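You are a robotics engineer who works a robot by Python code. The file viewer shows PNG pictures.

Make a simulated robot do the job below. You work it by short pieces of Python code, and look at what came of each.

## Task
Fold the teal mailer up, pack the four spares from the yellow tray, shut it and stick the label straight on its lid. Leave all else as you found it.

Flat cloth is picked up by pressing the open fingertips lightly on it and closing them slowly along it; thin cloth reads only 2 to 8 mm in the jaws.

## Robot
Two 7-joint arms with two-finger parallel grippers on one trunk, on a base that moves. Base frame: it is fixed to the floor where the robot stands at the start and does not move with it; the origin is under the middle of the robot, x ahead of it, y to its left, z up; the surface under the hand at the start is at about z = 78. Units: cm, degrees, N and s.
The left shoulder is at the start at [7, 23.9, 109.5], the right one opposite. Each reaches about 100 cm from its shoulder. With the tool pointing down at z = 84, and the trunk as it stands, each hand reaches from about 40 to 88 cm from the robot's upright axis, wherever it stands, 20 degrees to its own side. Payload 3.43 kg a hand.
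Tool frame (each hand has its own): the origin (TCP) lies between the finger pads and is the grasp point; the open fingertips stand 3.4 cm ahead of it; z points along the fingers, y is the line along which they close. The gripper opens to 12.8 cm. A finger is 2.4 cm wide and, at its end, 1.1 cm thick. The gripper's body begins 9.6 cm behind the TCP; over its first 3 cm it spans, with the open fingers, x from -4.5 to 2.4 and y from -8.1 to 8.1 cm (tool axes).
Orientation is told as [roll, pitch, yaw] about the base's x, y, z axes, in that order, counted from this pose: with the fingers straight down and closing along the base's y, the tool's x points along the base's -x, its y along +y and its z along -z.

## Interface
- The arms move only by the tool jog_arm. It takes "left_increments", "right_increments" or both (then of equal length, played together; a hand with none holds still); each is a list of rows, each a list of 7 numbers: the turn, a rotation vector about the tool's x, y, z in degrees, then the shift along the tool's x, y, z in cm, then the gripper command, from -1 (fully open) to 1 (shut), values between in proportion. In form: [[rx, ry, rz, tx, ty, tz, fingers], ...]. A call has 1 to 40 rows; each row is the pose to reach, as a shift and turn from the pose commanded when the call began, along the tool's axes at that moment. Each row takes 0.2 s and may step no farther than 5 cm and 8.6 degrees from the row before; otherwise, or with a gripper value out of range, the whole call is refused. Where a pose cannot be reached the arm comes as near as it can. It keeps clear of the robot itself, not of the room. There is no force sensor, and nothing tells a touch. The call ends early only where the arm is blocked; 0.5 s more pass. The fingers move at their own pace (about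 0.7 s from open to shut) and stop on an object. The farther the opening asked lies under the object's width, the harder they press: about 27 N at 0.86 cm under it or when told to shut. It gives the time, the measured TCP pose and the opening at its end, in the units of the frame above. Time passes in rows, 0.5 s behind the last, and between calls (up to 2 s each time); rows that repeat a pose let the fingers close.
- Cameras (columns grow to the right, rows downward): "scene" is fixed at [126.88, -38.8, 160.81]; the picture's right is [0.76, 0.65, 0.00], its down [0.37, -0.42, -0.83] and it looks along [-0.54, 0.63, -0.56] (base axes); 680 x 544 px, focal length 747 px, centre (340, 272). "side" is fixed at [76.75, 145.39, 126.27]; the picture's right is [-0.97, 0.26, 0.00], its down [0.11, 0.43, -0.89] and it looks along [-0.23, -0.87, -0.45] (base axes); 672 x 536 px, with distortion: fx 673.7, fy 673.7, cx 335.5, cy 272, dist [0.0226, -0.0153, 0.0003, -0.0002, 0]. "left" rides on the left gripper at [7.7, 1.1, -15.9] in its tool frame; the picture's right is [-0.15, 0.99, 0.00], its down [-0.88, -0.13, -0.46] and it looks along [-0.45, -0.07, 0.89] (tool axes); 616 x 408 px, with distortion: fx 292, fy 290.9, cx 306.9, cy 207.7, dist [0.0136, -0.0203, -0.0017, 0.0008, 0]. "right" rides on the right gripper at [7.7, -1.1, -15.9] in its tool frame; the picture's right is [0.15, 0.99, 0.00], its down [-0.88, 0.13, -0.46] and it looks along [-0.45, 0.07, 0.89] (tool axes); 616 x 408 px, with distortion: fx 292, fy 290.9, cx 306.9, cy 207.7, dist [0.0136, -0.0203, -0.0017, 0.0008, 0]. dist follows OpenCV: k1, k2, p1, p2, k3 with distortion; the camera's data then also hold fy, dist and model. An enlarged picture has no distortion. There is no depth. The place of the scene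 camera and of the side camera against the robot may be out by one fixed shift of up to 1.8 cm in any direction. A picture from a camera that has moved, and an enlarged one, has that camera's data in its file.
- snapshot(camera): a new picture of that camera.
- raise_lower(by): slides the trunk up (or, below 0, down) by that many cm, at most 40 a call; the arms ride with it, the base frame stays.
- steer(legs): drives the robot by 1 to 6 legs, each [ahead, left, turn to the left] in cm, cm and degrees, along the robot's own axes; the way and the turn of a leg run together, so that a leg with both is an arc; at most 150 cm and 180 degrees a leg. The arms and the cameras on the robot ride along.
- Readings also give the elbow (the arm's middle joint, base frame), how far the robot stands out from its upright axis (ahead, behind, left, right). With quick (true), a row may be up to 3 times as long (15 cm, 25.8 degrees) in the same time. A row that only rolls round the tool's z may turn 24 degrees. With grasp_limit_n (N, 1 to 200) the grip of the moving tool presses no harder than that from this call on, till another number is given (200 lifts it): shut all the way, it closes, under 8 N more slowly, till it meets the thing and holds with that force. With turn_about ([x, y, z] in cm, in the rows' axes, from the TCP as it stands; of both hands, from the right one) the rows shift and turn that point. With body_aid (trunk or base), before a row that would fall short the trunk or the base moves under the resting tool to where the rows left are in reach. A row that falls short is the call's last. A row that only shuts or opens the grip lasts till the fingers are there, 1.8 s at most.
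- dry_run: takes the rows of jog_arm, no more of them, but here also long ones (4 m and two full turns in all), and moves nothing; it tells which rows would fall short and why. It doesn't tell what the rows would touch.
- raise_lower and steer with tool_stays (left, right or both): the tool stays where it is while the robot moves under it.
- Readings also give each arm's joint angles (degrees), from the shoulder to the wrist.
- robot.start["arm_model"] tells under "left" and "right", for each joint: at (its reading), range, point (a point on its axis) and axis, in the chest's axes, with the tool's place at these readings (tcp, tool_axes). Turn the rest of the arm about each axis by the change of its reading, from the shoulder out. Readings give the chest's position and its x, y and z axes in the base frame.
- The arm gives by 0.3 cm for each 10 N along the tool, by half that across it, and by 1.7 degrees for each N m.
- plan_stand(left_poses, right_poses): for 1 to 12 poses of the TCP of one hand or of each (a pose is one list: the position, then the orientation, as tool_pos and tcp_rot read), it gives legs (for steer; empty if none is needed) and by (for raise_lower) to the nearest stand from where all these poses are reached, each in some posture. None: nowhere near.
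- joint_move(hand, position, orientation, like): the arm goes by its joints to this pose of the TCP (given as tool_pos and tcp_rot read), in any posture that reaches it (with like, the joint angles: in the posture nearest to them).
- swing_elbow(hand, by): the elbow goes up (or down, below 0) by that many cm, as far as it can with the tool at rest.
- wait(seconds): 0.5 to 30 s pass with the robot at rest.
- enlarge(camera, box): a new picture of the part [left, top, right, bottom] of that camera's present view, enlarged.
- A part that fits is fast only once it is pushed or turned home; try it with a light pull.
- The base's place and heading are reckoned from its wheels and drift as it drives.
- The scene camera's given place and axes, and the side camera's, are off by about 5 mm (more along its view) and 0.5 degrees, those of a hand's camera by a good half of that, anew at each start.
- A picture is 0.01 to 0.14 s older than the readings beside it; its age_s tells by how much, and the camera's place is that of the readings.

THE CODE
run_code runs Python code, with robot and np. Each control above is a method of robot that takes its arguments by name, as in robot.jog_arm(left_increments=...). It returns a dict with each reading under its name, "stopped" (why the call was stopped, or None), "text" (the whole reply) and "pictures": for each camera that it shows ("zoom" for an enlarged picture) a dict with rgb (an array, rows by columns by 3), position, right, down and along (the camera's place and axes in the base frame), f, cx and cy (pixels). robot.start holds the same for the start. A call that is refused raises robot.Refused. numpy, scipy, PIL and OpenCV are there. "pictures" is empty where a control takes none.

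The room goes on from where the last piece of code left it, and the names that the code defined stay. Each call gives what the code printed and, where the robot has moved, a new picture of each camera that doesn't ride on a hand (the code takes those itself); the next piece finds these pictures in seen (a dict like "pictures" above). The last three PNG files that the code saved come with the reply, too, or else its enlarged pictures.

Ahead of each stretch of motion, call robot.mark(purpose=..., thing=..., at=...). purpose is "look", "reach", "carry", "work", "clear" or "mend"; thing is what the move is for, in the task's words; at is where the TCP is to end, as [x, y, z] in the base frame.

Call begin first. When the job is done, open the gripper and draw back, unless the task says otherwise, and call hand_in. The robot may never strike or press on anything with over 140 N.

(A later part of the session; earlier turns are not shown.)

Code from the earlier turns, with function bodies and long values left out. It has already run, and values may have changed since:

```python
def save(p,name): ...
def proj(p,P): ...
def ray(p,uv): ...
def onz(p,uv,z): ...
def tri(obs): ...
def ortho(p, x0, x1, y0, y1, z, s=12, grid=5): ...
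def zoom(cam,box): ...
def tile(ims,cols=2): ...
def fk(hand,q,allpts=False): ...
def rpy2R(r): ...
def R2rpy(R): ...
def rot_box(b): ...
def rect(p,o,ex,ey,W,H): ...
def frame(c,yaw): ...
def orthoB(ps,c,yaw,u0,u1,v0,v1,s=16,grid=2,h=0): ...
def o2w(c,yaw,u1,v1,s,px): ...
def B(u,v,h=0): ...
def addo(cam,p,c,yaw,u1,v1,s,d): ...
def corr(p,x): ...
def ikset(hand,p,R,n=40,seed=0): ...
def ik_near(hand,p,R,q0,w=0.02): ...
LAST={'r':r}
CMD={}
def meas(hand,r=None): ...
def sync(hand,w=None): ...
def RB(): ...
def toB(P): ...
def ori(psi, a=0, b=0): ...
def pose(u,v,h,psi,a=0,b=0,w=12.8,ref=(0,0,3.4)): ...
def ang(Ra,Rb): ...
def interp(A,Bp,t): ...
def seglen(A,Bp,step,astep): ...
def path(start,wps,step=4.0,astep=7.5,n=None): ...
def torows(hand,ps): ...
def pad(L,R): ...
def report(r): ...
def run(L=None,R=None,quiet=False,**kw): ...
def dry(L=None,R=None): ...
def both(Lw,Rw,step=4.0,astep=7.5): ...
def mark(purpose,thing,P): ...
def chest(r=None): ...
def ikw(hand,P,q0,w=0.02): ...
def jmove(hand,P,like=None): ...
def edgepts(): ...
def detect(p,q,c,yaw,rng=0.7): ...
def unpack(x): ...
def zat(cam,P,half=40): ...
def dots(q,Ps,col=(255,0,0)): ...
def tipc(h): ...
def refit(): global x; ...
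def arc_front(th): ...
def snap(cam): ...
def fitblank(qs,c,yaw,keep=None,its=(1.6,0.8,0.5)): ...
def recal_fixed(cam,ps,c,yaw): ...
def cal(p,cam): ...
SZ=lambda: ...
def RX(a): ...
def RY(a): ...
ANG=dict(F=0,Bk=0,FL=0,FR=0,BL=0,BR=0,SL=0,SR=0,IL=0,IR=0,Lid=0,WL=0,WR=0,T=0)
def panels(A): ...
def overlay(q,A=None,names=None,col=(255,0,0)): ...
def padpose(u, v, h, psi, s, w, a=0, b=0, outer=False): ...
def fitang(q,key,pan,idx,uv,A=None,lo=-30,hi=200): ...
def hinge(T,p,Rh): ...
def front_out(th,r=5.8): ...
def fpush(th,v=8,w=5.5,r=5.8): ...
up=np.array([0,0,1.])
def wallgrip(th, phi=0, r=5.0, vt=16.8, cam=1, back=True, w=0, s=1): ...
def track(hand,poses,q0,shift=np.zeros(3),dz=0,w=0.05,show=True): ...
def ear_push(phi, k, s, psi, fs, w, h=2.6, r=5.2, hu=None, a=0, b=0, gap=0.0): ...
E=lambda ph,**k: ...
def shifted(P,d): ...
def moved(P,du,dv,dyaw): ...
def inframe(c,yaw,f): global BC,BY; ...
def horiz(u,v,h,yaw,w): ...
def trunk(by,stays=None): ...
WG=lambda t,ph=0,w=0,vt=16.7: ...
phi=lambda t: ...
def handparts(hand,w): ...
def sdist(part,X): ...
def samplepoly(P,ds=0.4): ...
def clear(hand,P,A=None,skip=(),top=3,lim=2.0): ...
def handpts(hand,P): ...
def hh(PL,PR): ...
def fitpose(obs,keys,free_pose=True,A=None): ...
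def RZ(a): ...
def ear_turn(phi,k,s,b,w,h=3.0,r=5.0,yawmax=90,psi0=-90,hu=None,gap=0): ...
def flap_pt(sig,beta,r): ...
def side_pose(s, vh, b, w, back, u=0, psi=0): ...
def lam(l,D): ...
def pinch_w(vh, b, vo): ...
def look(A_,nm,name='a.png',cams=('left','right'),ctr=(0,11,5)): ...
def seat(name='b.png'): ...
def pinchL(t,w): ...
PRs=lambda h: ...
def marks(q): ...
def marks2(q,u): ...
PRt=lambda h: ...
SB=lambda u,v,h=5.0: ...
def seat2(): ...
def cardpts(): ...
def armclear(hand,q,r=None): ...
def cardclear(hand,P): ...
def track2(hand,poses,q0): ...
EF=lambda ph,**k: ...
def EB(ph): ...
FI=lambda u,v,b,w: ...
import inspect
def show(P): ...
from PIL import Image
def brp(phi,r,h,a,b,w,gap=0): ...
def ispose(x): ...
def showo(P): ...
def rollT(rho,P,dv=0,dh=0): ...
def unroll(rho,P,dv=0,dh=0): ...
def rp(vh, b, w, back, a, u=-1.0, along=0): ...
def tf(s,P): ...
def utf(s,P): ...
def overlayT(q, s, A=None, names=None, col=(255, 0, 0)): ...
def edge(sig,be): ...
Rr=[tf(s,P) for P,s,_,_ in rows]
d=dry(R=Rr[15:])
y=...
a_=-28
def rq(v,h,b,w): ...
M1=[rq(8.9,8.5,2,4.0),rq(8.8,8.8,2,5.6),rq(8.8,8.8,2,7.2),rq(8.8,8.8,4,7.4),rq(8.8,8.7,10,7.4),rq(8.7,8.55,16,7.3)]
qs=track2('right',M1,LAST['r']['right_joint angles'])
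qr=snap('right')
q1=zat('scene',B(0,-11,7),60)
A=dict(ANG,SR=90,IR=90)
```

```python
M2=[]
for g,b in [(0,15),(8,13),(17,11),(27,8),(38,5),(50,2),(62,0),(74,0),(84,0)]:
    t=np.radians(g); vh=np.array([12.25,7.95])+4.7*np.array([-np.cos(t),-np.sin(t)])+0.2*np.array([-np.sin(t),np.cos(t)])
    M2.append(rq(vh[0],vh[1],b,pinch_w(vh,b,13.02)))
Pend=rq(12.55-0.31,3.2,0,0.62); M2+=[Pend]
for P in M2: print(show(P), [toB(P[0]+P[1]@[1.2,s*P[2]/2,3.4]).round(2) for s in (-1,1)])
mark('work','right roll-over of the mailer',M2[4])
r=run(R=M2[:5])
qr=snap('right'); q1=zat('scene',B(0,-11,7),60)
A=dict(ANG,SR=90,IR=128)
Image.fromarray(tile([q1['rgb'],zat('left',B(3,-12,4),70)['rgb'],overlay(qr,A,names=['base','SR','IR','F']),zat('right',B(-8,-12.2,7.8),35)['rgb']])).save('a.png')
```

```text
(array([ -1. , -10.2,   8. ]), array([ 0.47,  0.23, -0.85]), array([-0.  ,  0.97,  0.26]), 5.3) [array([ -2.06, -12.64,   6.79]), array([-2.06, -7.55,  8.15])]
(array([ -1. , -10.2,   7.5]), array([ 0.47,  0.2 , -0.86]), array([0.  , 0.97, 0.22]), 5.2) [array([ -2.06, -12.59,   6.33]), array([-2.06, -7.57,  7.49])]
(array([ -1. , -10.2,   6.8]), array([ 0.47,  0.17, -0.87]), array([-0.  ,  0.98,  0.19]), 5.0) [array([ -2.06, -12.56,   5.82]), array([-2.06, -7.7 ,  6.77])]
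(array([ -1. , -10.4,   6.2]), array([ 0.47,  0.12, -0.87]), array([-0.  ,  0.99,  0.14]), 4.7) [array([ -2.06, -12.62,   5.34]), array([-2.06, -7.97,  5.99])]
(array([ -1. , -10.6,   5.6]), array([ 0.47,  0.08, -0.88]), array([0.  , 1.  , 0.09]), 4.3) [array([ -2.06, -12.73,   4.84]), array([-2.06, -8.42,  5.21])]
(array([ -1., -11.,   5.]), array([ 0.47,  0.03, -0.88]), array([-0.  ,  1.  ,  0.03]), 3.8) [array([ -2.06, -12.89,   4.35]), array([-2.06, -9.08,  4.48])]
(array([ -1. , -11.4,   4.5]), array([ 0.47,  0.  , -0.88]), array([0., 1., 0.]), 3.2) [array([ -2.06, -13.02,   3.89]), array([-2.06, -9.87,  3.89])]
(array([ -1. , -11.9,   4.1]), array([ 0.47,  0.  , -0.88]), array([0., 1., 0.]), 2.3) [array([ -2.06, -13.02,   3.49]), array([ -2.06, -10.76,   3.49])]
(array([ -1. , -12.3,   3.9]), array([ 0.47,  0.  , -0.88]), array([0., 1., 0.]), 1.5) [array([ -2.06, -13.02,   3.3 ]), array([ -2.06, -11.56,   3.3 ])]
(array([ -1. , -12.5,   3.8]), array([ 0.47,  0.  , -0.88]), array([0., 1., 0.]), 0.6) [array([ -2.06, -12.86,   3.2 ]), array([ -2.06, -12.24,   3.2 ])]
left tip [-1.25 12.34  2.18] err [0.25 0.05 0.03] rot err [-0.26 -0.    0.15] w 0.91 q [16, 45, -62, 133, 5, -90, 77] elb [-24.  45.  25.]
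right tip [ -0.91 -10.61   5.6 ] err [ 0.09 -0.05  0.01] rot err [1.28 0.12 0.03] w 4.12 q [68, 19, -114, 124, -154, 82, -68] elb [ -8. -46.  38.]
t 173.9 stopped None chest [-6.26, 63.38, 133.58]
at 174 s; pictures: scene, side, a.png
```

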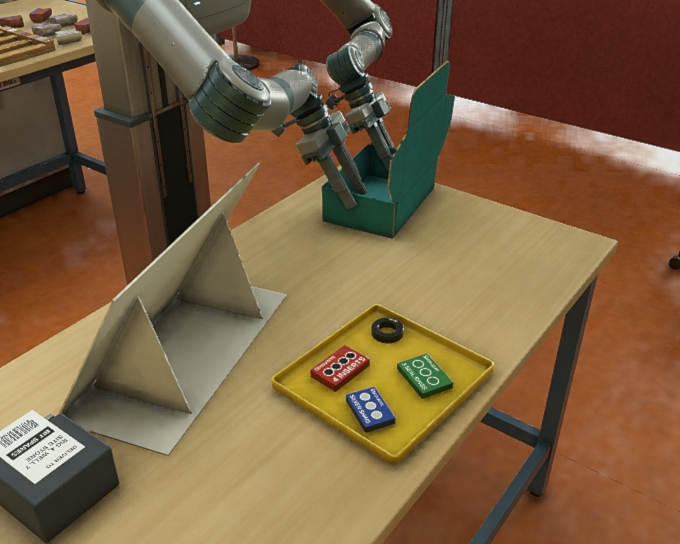

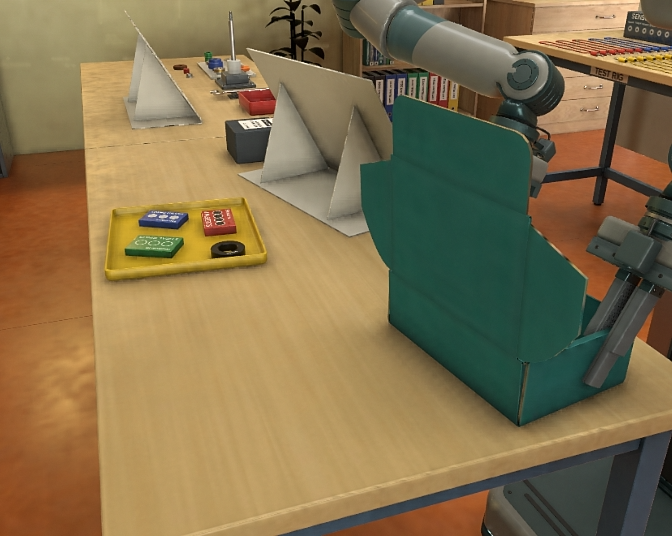

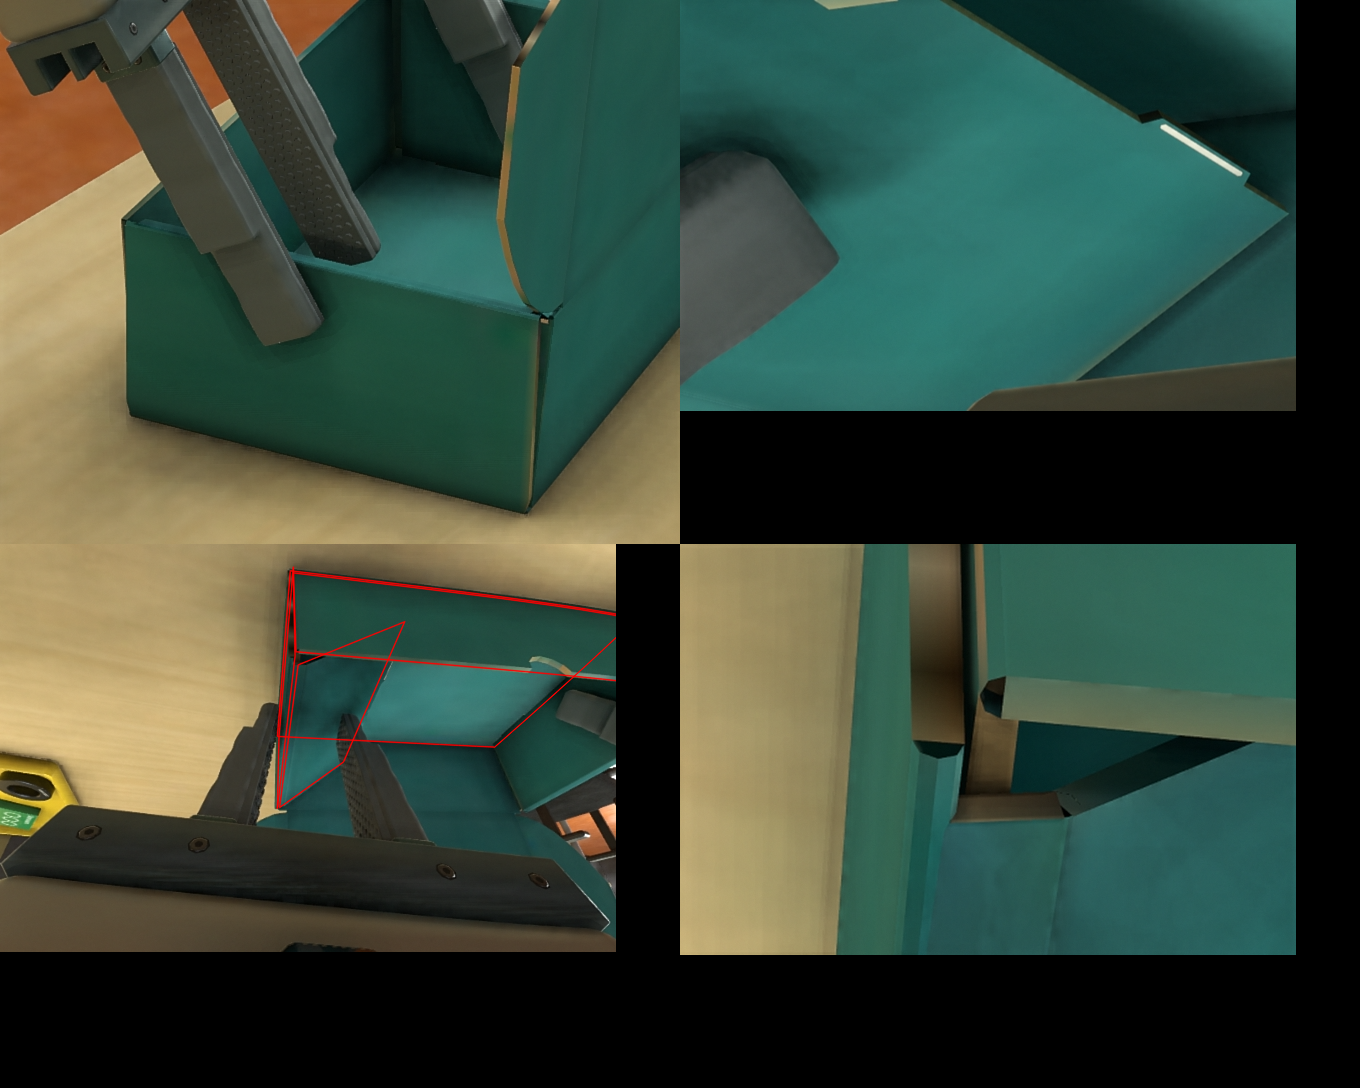

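```python
M3=[]
for g,b in [(50,2),(62,0),(72,0),(80,0),(86,0)]:
    t=np.radians(g); vh=np.array([12.25,7.95])+4.6*np.array([-np.cos(t),-np.sin(t)])+0.2*np.array([-np.sin(t),np.cos(t)])
    M3.append(rq(vh[0],vh[1],b,pinch_w(vh,b,13.1)))
Pend=rq(12.55-0.3,3.35,0,0.6); M3+=[Pend]
mark('work','right roll-over of the mailer',Pend)
r=run(R=M3)
qr=snap('right'); q1=zat('scene',B(0,-11,7),60)
ANG['IR']=180
Image.fromarray(tile([q1['rgb'],zat('left',B(3,-12,1),35)['rgb'],qr['rgb'],zat('right',B(-8,-12.2,7.8),35)['rgb']])).save('a.png')
```

```text
left tip [-1.37 12.15  2.22] err [ 0.12 -0.14  0.07] rot err [-0.26 -0.1   0.15] w 0.91 q [16, 45, -63, 133, 5, -90, 77] elb [-24.  45.  25.]
right tip [ -0.97 -11.79   4.29] err [0.02 0.64 0.37] rot err [ 2.21 -0.12  0.38] w 2.0 q [68, 18, -115, 122, -154, 83, -69] elb [ -7. -45.  38.]
t 175.6 stopped None chest [-6.46, 63.34, 133.45]
at 176 s; pictures: scene, side, a.png
```

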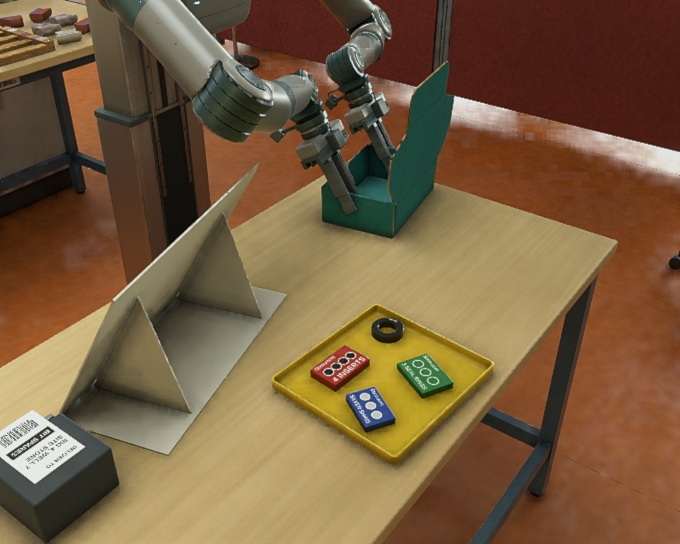

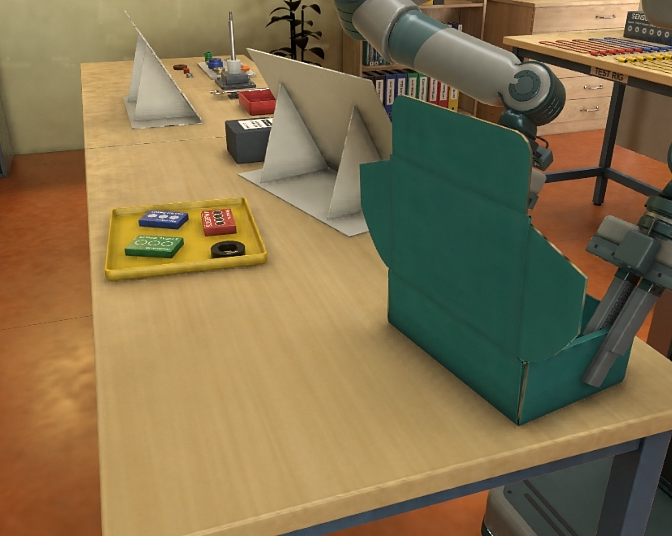

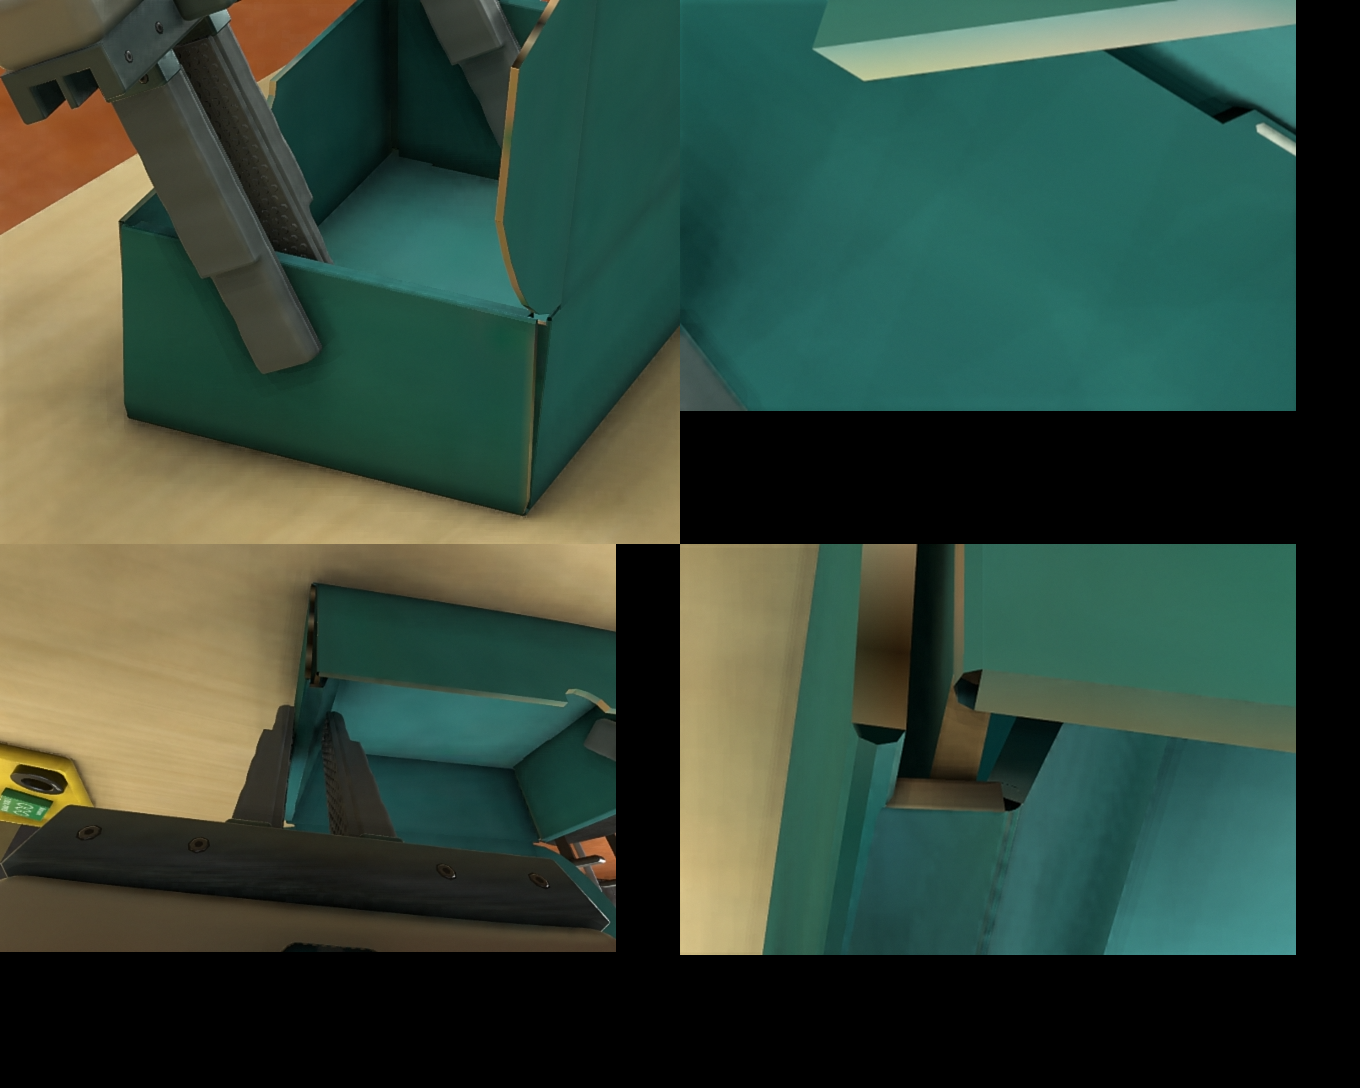

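```python
def rc(v,h,b,w): # centre between the lowest tip corners
    return pose(-1.0-1.2*np.cos(np.radians(a_)),-v,h,0,a_,-b,w,ref=(1.2,0,3.4))
M4=[rc(12.05,3.9,4,0.6),rc(12.05,4.1,7,0.6),rc(12.25,4.15,7,0.6)]
mark('work','right roll-over of the mailer',M4[-1])
r=run(R=M4)
qr=snap('right'); q1=zat('scene',B(0,-11,7),60)
Image.fromarray(tile([q1['rgb'],zat('left',B(4,-11.5,0.5),45)['rgb'],qr['rgb'],zat('right',B(-8,-12.2,7.8),35)['rgb']])).save('a.png')
```

```text
left tip [-1.34 12.11  2.21] err [ 0.15 -0.18  0.06] rot err [-0.26 -0.1   0.05] w 0.9 q [16, 45, -62, 133, 5, -90, 77] elb [-24.  45.  25.]
right tip [ -0.9  -12.07   4.45] err [ 0.12  0.18 -0.26] rot err [1.26 0.39 0.15] w 1.53 q [67, 23, -115, 124, -157, 77, -68] elb [ -9. -48.  38.]
t 176.7 stopped None chest [-6.23, 63.31, 133.56]
at 177 s; pictures: scene, side, a.png
```

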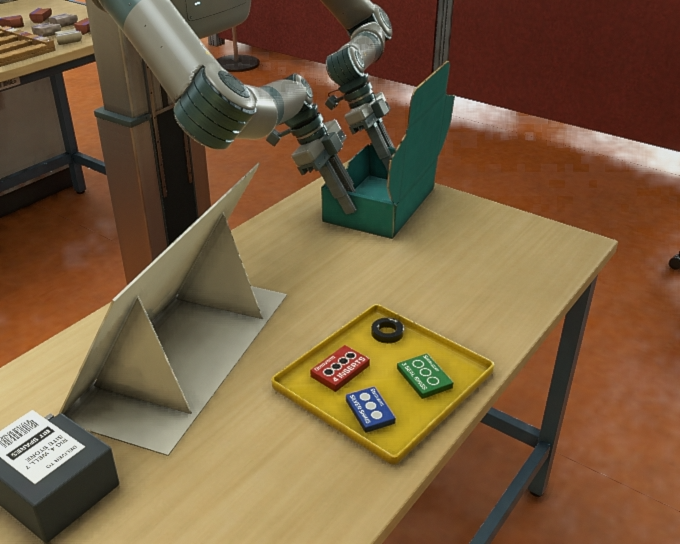

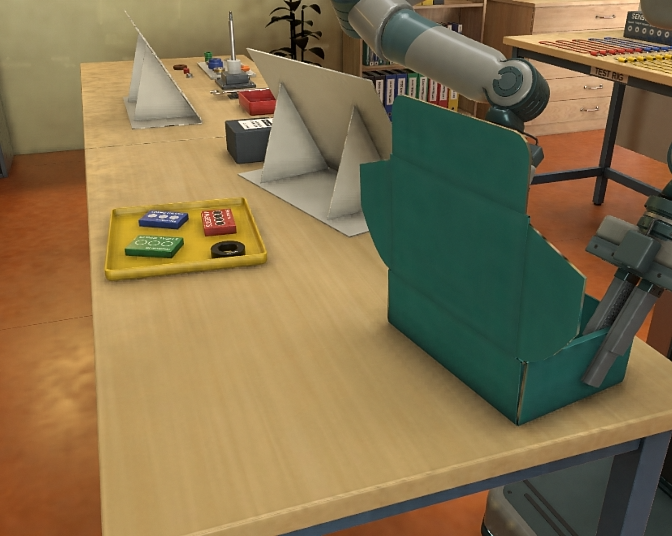

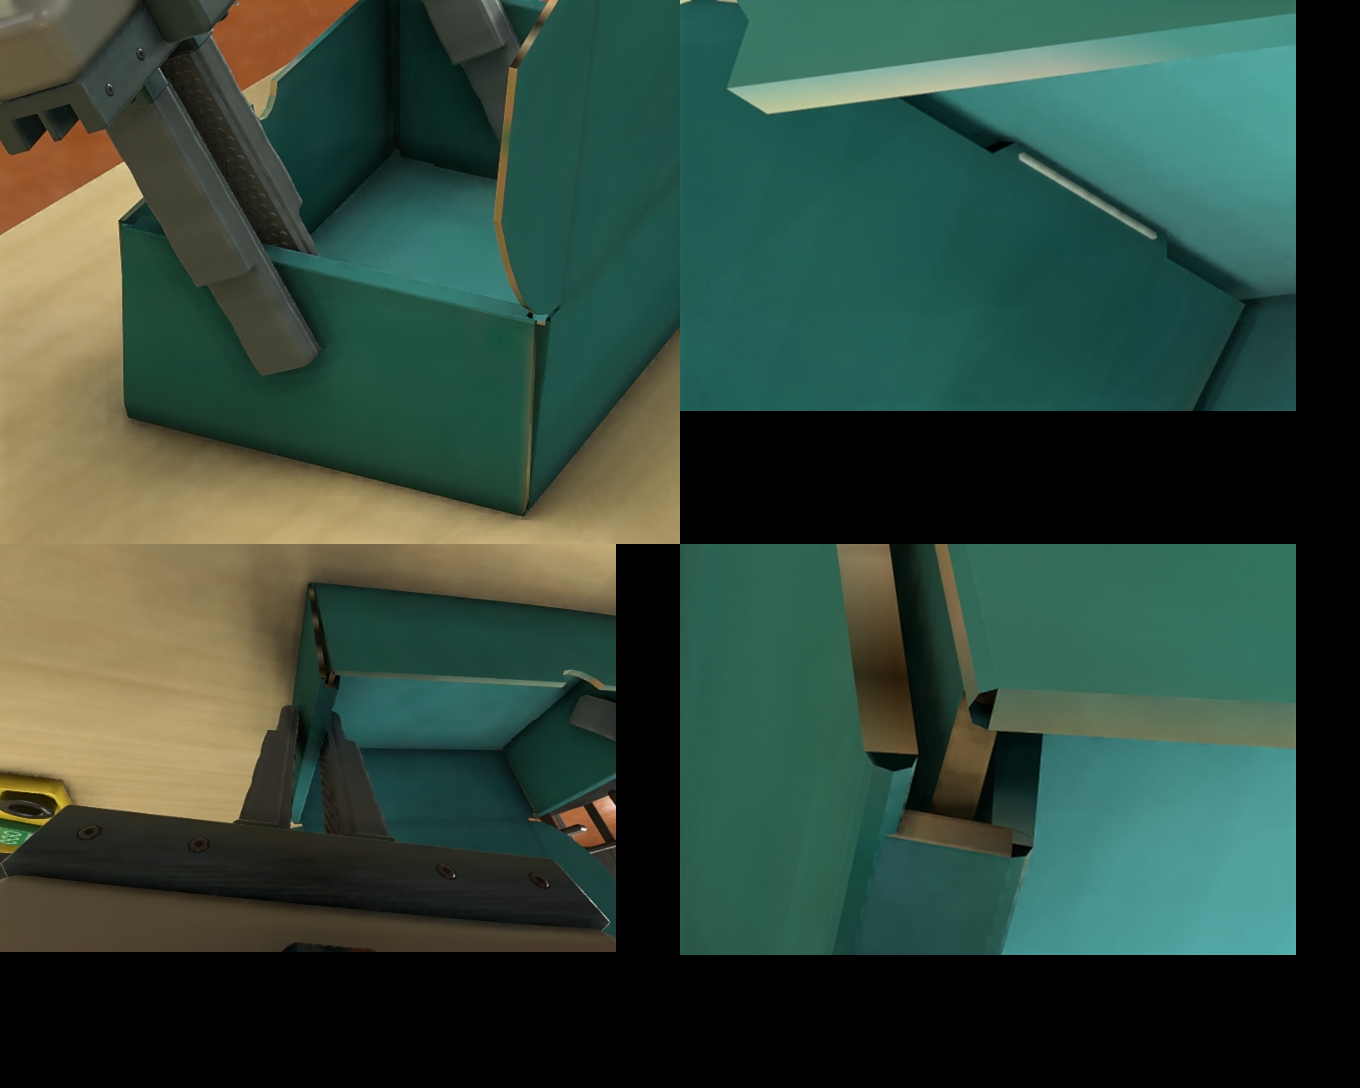

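```python
M5=[rc(12.1,3.9,6,2.7),rc(12.1,3.2,1,2.9),rc(12.15,2.3,-4,3.1),rc(12.2,2.0,-5.5,2.9),rc(12.25,2.0,-5.5,0.3),rc(12.25,2.05,-5,0.3),rc(12.3,2.15,-3,0.3),rc(12.38,2.25,-0.8,0.3)]
for P in M5: print(clear('right',P,dict(ANG,IR=172),top=3,lim=0.6))
mark('mend','right roll-over tabs of the mailer',M5[-1])
r=run(R=M5)
qr=snap('right'); q1=zat('scene',B(0,-11,7),60)
Image.fromarray(tile([q1['rgb'],zat('left',B(4,-11.5,0.5),45)['rgb'],qr['rgb'],zat('right',B(-8,-12.2,7.8),35)['rgb']])).save('a.png')
```

```text
[]
[]
[]
[]
[(-0.56, 'fin-', 'SR'), (-0.55, 'tip+', 'IR'), (-0.26, 'fin-', 'FR')]
[(-0.52, 'tip+', 'IR'), (-0.51, 'fin-', 'SR'), (-0.21, 'fin-', 'FR')]
[(-0.53, 'tip+', 'IR'), (-0.24, 'fin-', 'SR'), (-0.07, 'tip+', 'FR')]
[(-0.54, 'tip+', 'IR'), (-0.17, 'tip+', 'FR'), (0.07, 'fin-', 'SR')]
left tip [-1.26 12.3   2.26] err [0.24 0.02 0.11] rot err [-0.35 -0.1  -0.  ] w 0.9 q [16, 46, -62, 133, 5, -89, 77] elb [-24.  45.  25.]
right tip [ -1.12 -12.19   2.52] err [-0.11  0.15 -0.3 ] rot err [ 0.53  0.1  -0.14] w 0.89 q [66, 17, -116, 120, -154, 84, -69] elb [ -7. -43.  37.]
t 179.5 stopped None chest [-6.23, 63.34, 133.56]
at 180 s; pictures: scene, side, a.png
```

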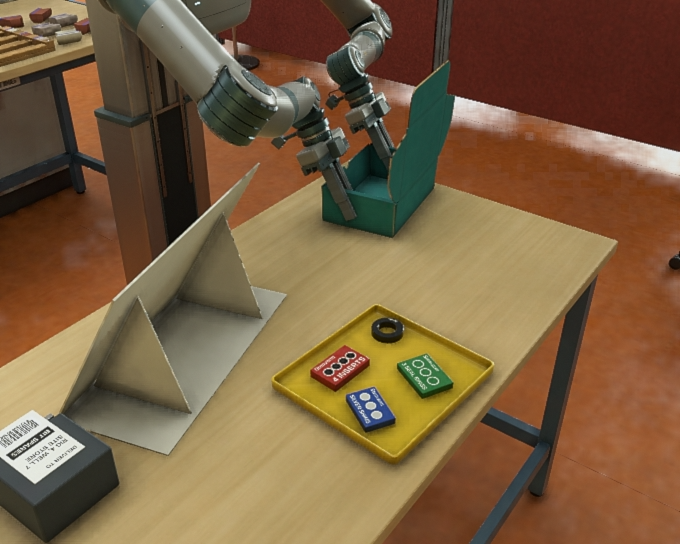

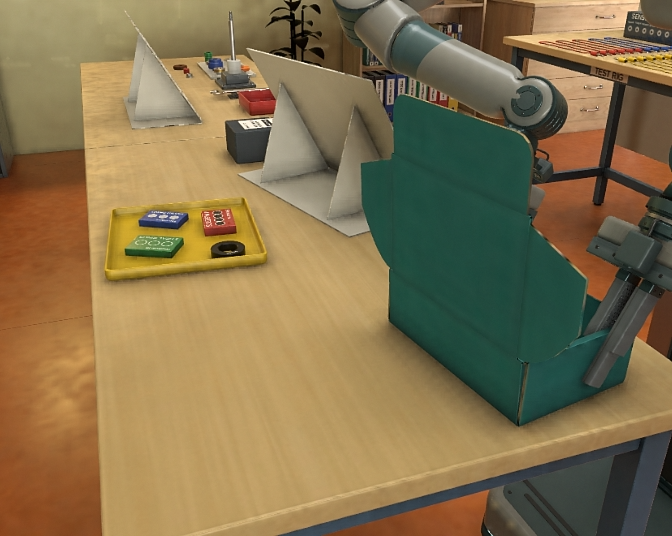

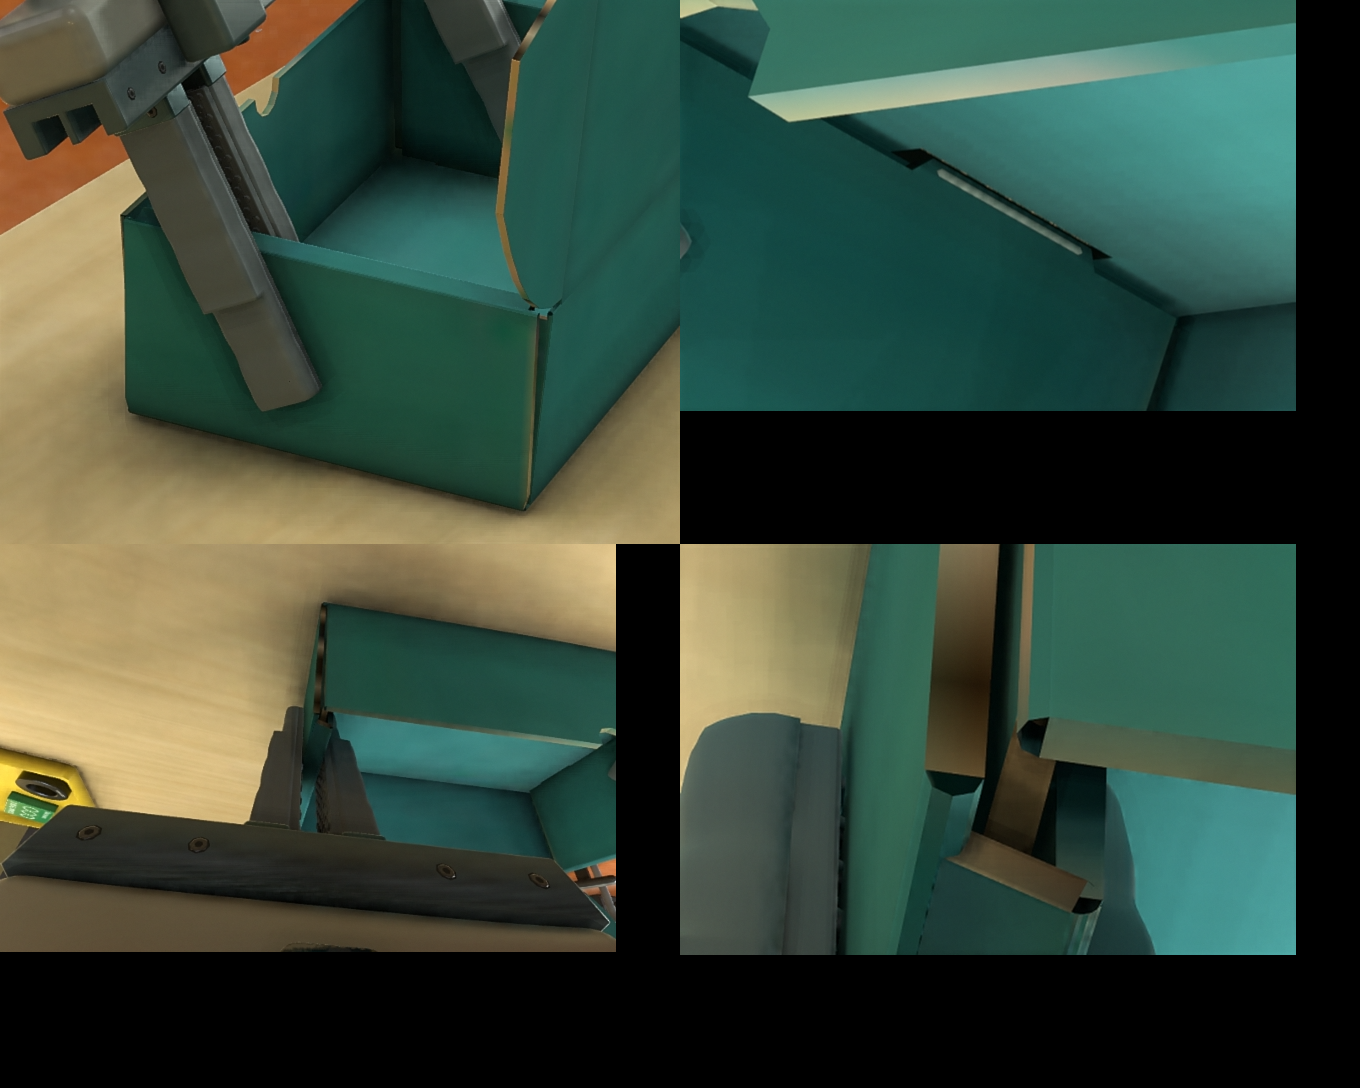

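```python
Lo=pose(-1.5,12.3,2.2,0,-30,0,3.0)
Lh=pose(2.0,-11.05,9.0,0,0,15,0)
L2=[Lo]+path(Lo,[pose(-2.2,12.3,6,0,-28,0,3.2),pose(-2.2,12.2,10.2,0,-24,1,3.0),pose(0.5,5,11,0,-10,8,0),pose(2.0,-8,10.5,0,0,15,0),Lh],step=3.8)
for P in L2: print(show(P)[0],round(P[2],1),clear('left',P,top=2,lim=0.9),hh(P,CMD['right']))
Lpz=pose(2.0,-11.15,6.7,0,0,15,0); print(hh(Lpz,shifted(CMD['right'],-1*up)))
qls=track2('left',L2+[Lpz],LAST['r']['left_joint angles']); print(qls[-1].round(0), ikw('left',Lpz,qls[-1]))
```

```text
[-1.5 12.3  2.2] 3.0 [] 9.6
[-2.1 12.3  5.7] 3.2 [] 9.6
[-2.2 12.2  9.2] 3.0 [] 9.7
[-1.3  9.9 10.4] 2.0 [] 8.2
[-0.1  6.6 10.8] 0.7 [] 6.7
[ 0.7  3.2 10.9] 0.0 [] 6.3
[ 1.1 -0.5 10.8] 0.0 [] 5.7
[ 1.6 -4.2 10.6] 0.0 [] 5.1
[ 2.  -7.8 10.5] 0.0 [] 4.5
[  2. -11.   9.] 0 [] 2.3
2.2
[ 35.  18. -54. 108.  47. -98.  72.] (array([ 49.29,  24.35, -73.23, 108.14,  56.21, -83.56,  82.83]), np.float64(0.0007894347238676), array([-4.84, 28.81, 29.72]))
at 180 s; pictures: none, as the robot has not moved
```

```python
Lh=pose(2.3,-11.05,9.0,0,0,15,0)
L2=[Lo,pose(-2.0,12.3,5.4,0,-28,0,3.2),pose(-2.2,12.3,8.8,0,-25,0,3.2),pose(-2.0,11.8,11.0,0,-21,2,3.0)]
L2+=path(L2[-1],[pose(0.5,5,11.3,0,-10,8,0),pose(2.3,-8,10.5,0,0,15,0),Lh],step=3.9)
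mark('reach','spine of the right side wall',Lh)
r=run(L=L2)
qa=zat('scene',B(-4.5,11.8,0.3),18); qb=zat('left',B(4.3,-11.8,0.2),35); q2=zat('side',B(0,12,5),90); qc=zat('right',B(-8,-12.2,7.8),35)
Image.fromarray(tile([qa['rgb'],q2['rgb'],qb['rgb'],snap('left')['rgb']])).save('a.png')
```

```text
left tip [  2.69 -11.09   9.23] err [ 0.39 -0.04  0.23] rot err [-0.   0.1  0.4] w 0.0 q [38, 18, -54, 110, 49, -100, 74] elb [-9. 25. 24.]
right tip [ -1.1  -12.24   2.55] err [-0.09  0.11 -0.27] rot err [ 0.71  0.1  -0.35] w 0.89 q [66, 17, -116, 120, -154, 84, -69] elb [ -8. -44.  37.]
t 182.6 stopped None chest [-6.14, 63.23, 133.78]
at 183 s; pictures: scene, side, a.png
```

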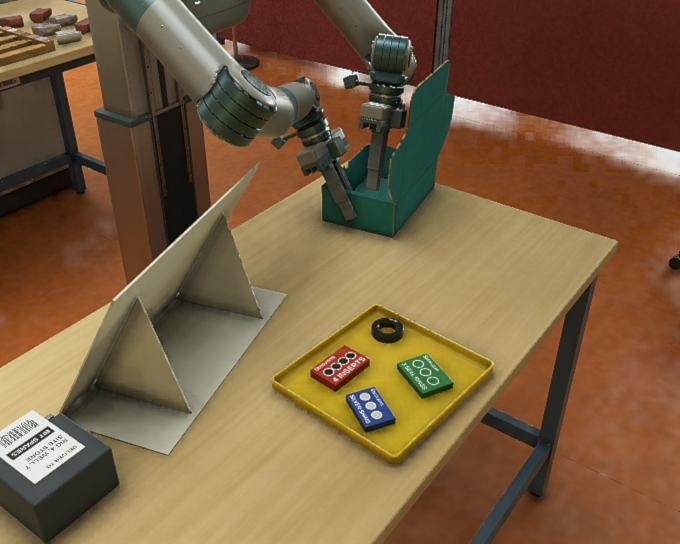

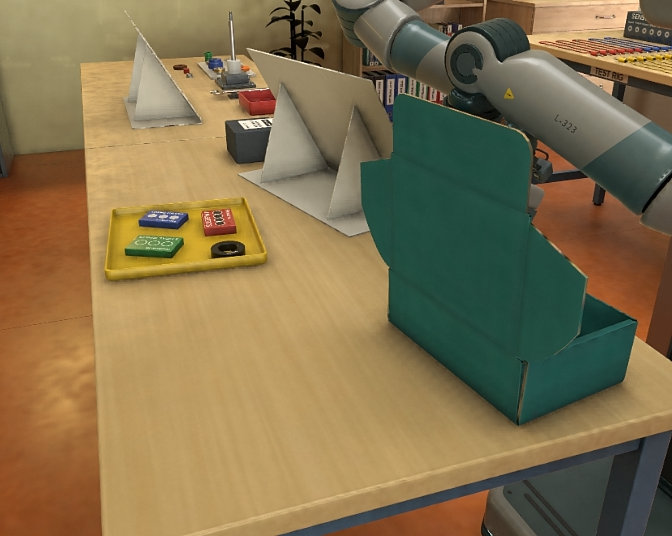

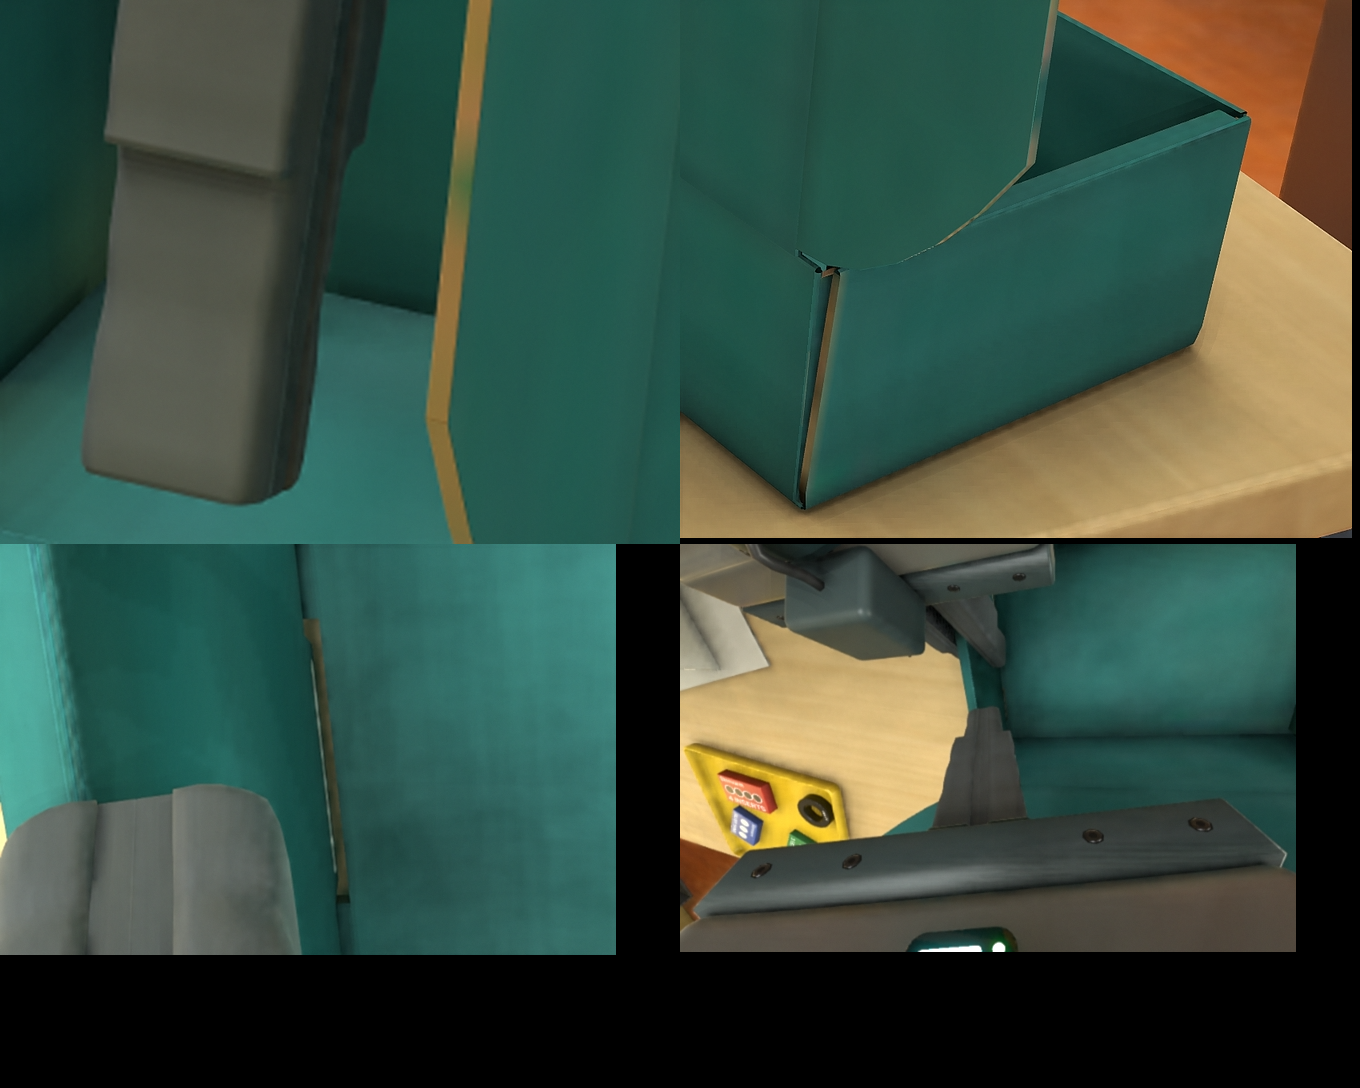

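```python
Lpz=pose(2.3,-11.15,6.5,0,0,15,0)
Rd=shifted(CMD['right'],-1.05*up)
mark('work','right roll-over tabs of the mailer',Lpz)
r=run(L=[pose(2.3,-11.1,8.0,0,0,15,0),pose(2.3,-11.15,7.2,0,0,15,0),Lpz],R=[shifted(CMD['right'],-0.25*up),shifted(CMD['right'],-0.6*up),Rd],grasp_limit_n=10)
qb=zat('left',B(4.3,-11.8,0.2),35); qc=zat('right',B(-8,-12.2,7.8),35)
Image.fromarray(tile([qb['rgb'],qc['rgb']])).save('a.png')
```

```text
left tip [  2.53 -11.18   7.56] err [0.22 0.02 1.05] rot err [-0.9 -0.3  0.1] w 0.0 q [36, 18, -54, 108, 48, -97, 72] elb [-11.  26.  23.]
right tip [ -0.95 -12.27   2.01] err [0.06 0.04 0.25] rot err [ 1.24  0.2  -0.17] w 0.95 q [66, 17, -117, 119, -155, 83, -69] elb [ -8. -44.  37.]
t 183.7 stopped None chest [-6.33, 63.23, 133.7]
at 184 s; pictures: scene, side, a.png
```

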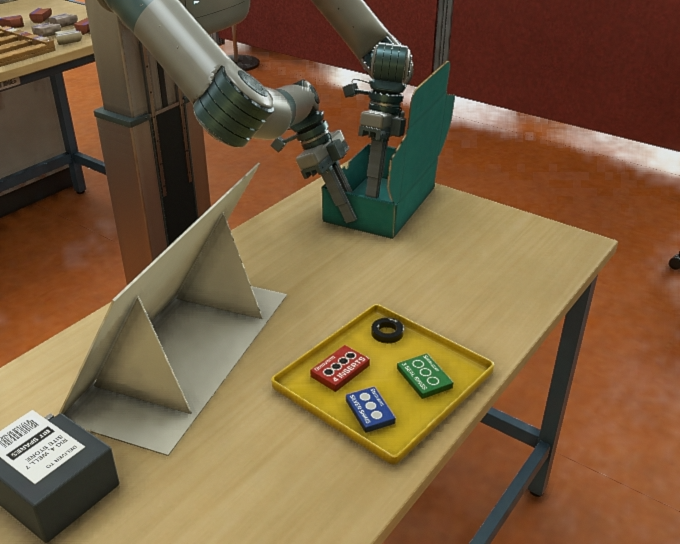

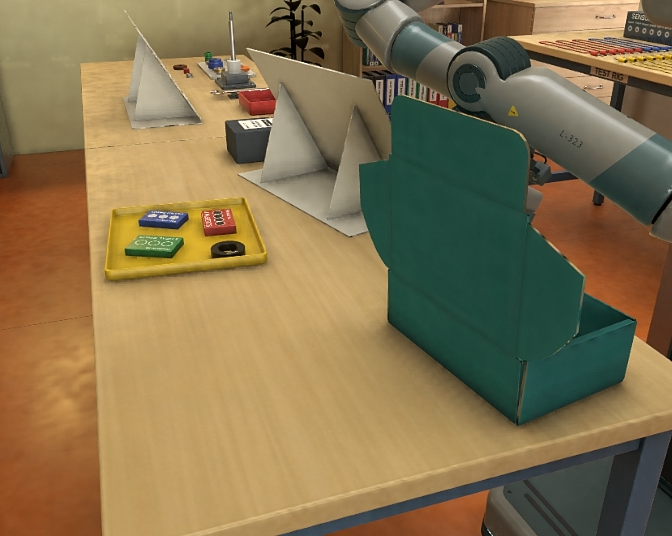

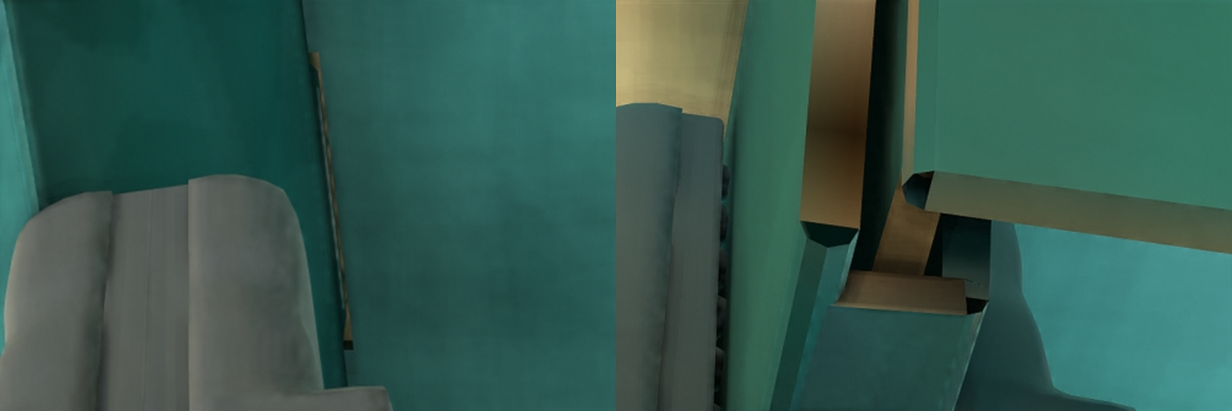

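```python
TS=zat('scene',np.array([72,35,79]),115); TD=zat('side',np.array([72,35,79]),90)
Image.fromarray(tile([TS['rgb'],TD['rgb']])).save('a.png')
TL=zat('left',np.array([72,35,79]),100); TR=zat('right',np.array([72,38,79]),70)
Image.fromarray(tile([TL['rgb'],TR['rgb']])).save('b.png')
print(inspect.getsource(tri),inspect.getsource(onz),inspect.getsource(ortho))
```

```text
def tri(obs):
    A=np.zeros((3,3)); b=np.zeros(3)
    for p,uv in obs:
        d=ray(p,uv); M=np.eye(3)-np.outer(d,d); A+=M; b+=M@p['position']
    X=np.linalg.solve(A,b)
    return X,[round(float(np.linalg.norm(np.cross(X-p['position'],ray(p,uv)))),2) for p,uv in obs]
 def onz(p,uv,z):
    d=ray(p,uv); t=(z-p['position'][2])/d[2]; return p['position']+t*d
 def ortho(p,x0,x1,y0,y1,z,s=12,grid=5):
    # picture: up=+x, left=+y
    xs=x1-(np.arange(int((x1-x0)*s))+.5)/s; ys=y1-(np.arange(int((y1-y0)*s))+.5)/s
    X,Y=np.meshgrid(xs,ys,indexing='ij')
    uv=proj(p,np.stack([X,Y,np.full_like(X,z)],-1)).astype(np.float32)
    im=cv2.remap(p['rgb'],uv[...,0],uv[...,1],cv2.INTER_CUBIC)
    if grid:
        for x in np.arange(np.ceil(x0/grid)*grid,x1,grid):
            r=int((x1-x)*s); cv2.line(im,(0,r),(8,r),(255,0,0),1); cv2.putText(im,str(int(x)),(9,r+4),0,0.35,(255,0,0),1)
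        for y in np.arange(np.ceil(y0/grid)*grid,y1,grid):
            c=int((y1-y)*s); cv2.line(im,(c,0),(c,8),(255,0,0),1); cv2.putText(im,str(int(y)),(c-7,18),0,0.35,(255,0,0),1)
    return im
at 184 s; pictures: a.png, b.png
```

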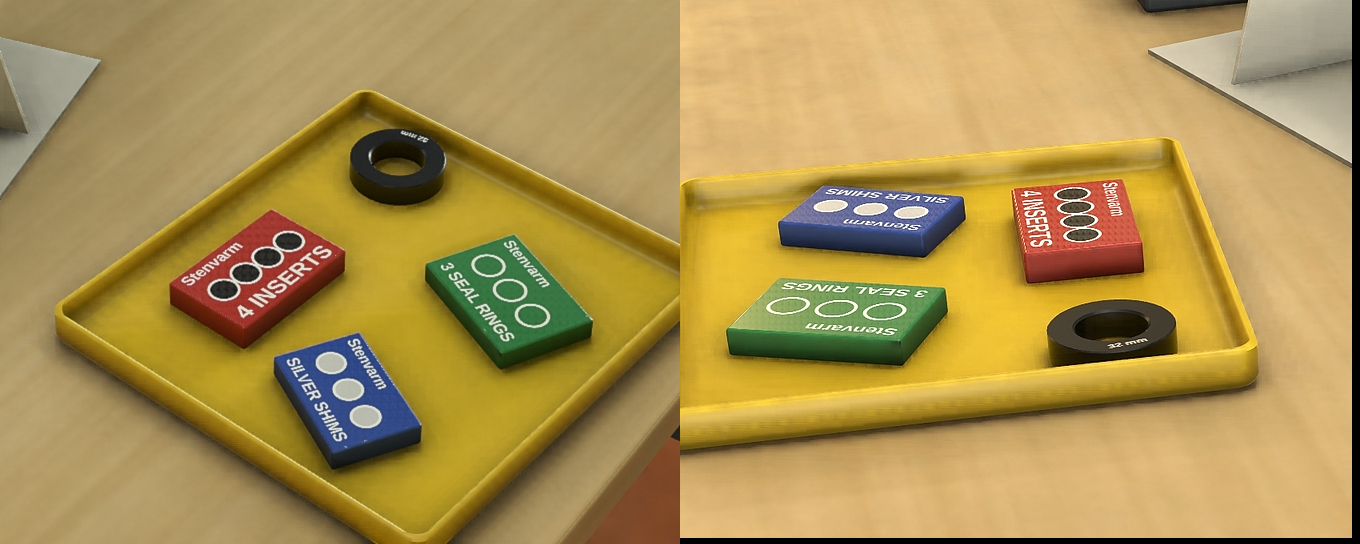

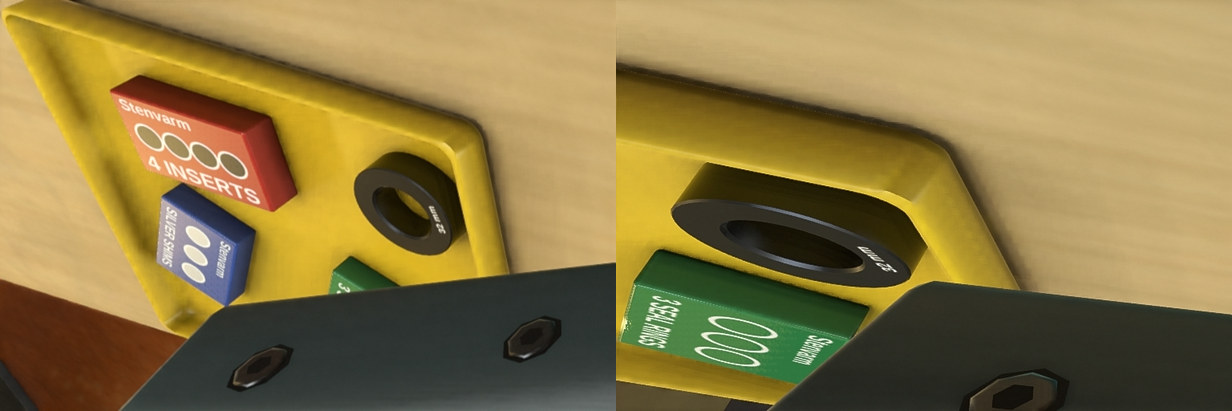

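```python
cs={'red':[((169,284),(1126-680,180),(140,75)),((274,210),(1143-680,243),(268,117)),((346,249),(1026-680,256),(273,211)),((243,326),(1012-680,187),(120,163))],
    'green':[((425,263),(946-680,287),None),((515,235),(905-680,338),None),((593,315),(726-680,328),None),((501,352),(779-680,278),None)],
    'blue':[((274,357),(966-680,196),None),((360,332),(923-680,230),None),((422,426),(778-680,221),None),((334,451),(823-680,185),None)]}
for k,v in cs.items():
    for a,b,c in v:
        X,e=tri([(TS,np.array(a,float)),(TD,np.array(b,float))]); print(k,X.round(2),e, onz(TL,np.array(c,float),X[2]).round(2) if c else '')
X,e=tri([(TS,np.array((398,152.))),(TD,np.array((1111-680,323.)))]); print('ring',X,e,onz(TL,np.array((404,212.)),X[2]))
Image.fromarray(tile([ortho(TS,57,88,19,52,80.0,s=18,grid=2),ortho(TD,57,88,19,52,80.0,s=18,grid=2),ortho(TL,57,88,19,52,80.0,s=18,grid=2)],3)).save('a.png')
```

```text
red [66.18 27.35 79.98] [0.09, 0.09] [64.43 29.87 79.98]
red [66.32 35.81 80.03] [0.11, 0.11] [64.47 37.69 80.03]
red [71.63 35.88 80.03] [0.0, 0.0] [71.48 35.68 80.03]
red [71.66 27.32 80.19] [0.02, 0.02] [71.57 25.64 80.19]
green [75.41 38.09 79.8 ] [0.03, 0.03] 
green [77.52 43.36 79.78] [0.18, 0.18] 
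green [84.84 40.56 79.95] [0.03, 0.03] 
green [82.73 35.14 79.79] [0.01, 0.01] 
blue [73.99 27.01 79.76] [0.09, 0.09] 
blue [76.22 31.34 79.91] [0.1, 0.1] 
blue [82.89 28.14 79.8 ] [0.06, 0.06] 
blue [80.74 23.85 79.83] [0.02, 0.02] 
ring [68.55 44.47 80.13] [0.06, 0.06] [67.98 44.73 80.13]
at 184 s; pictures: a.png
```

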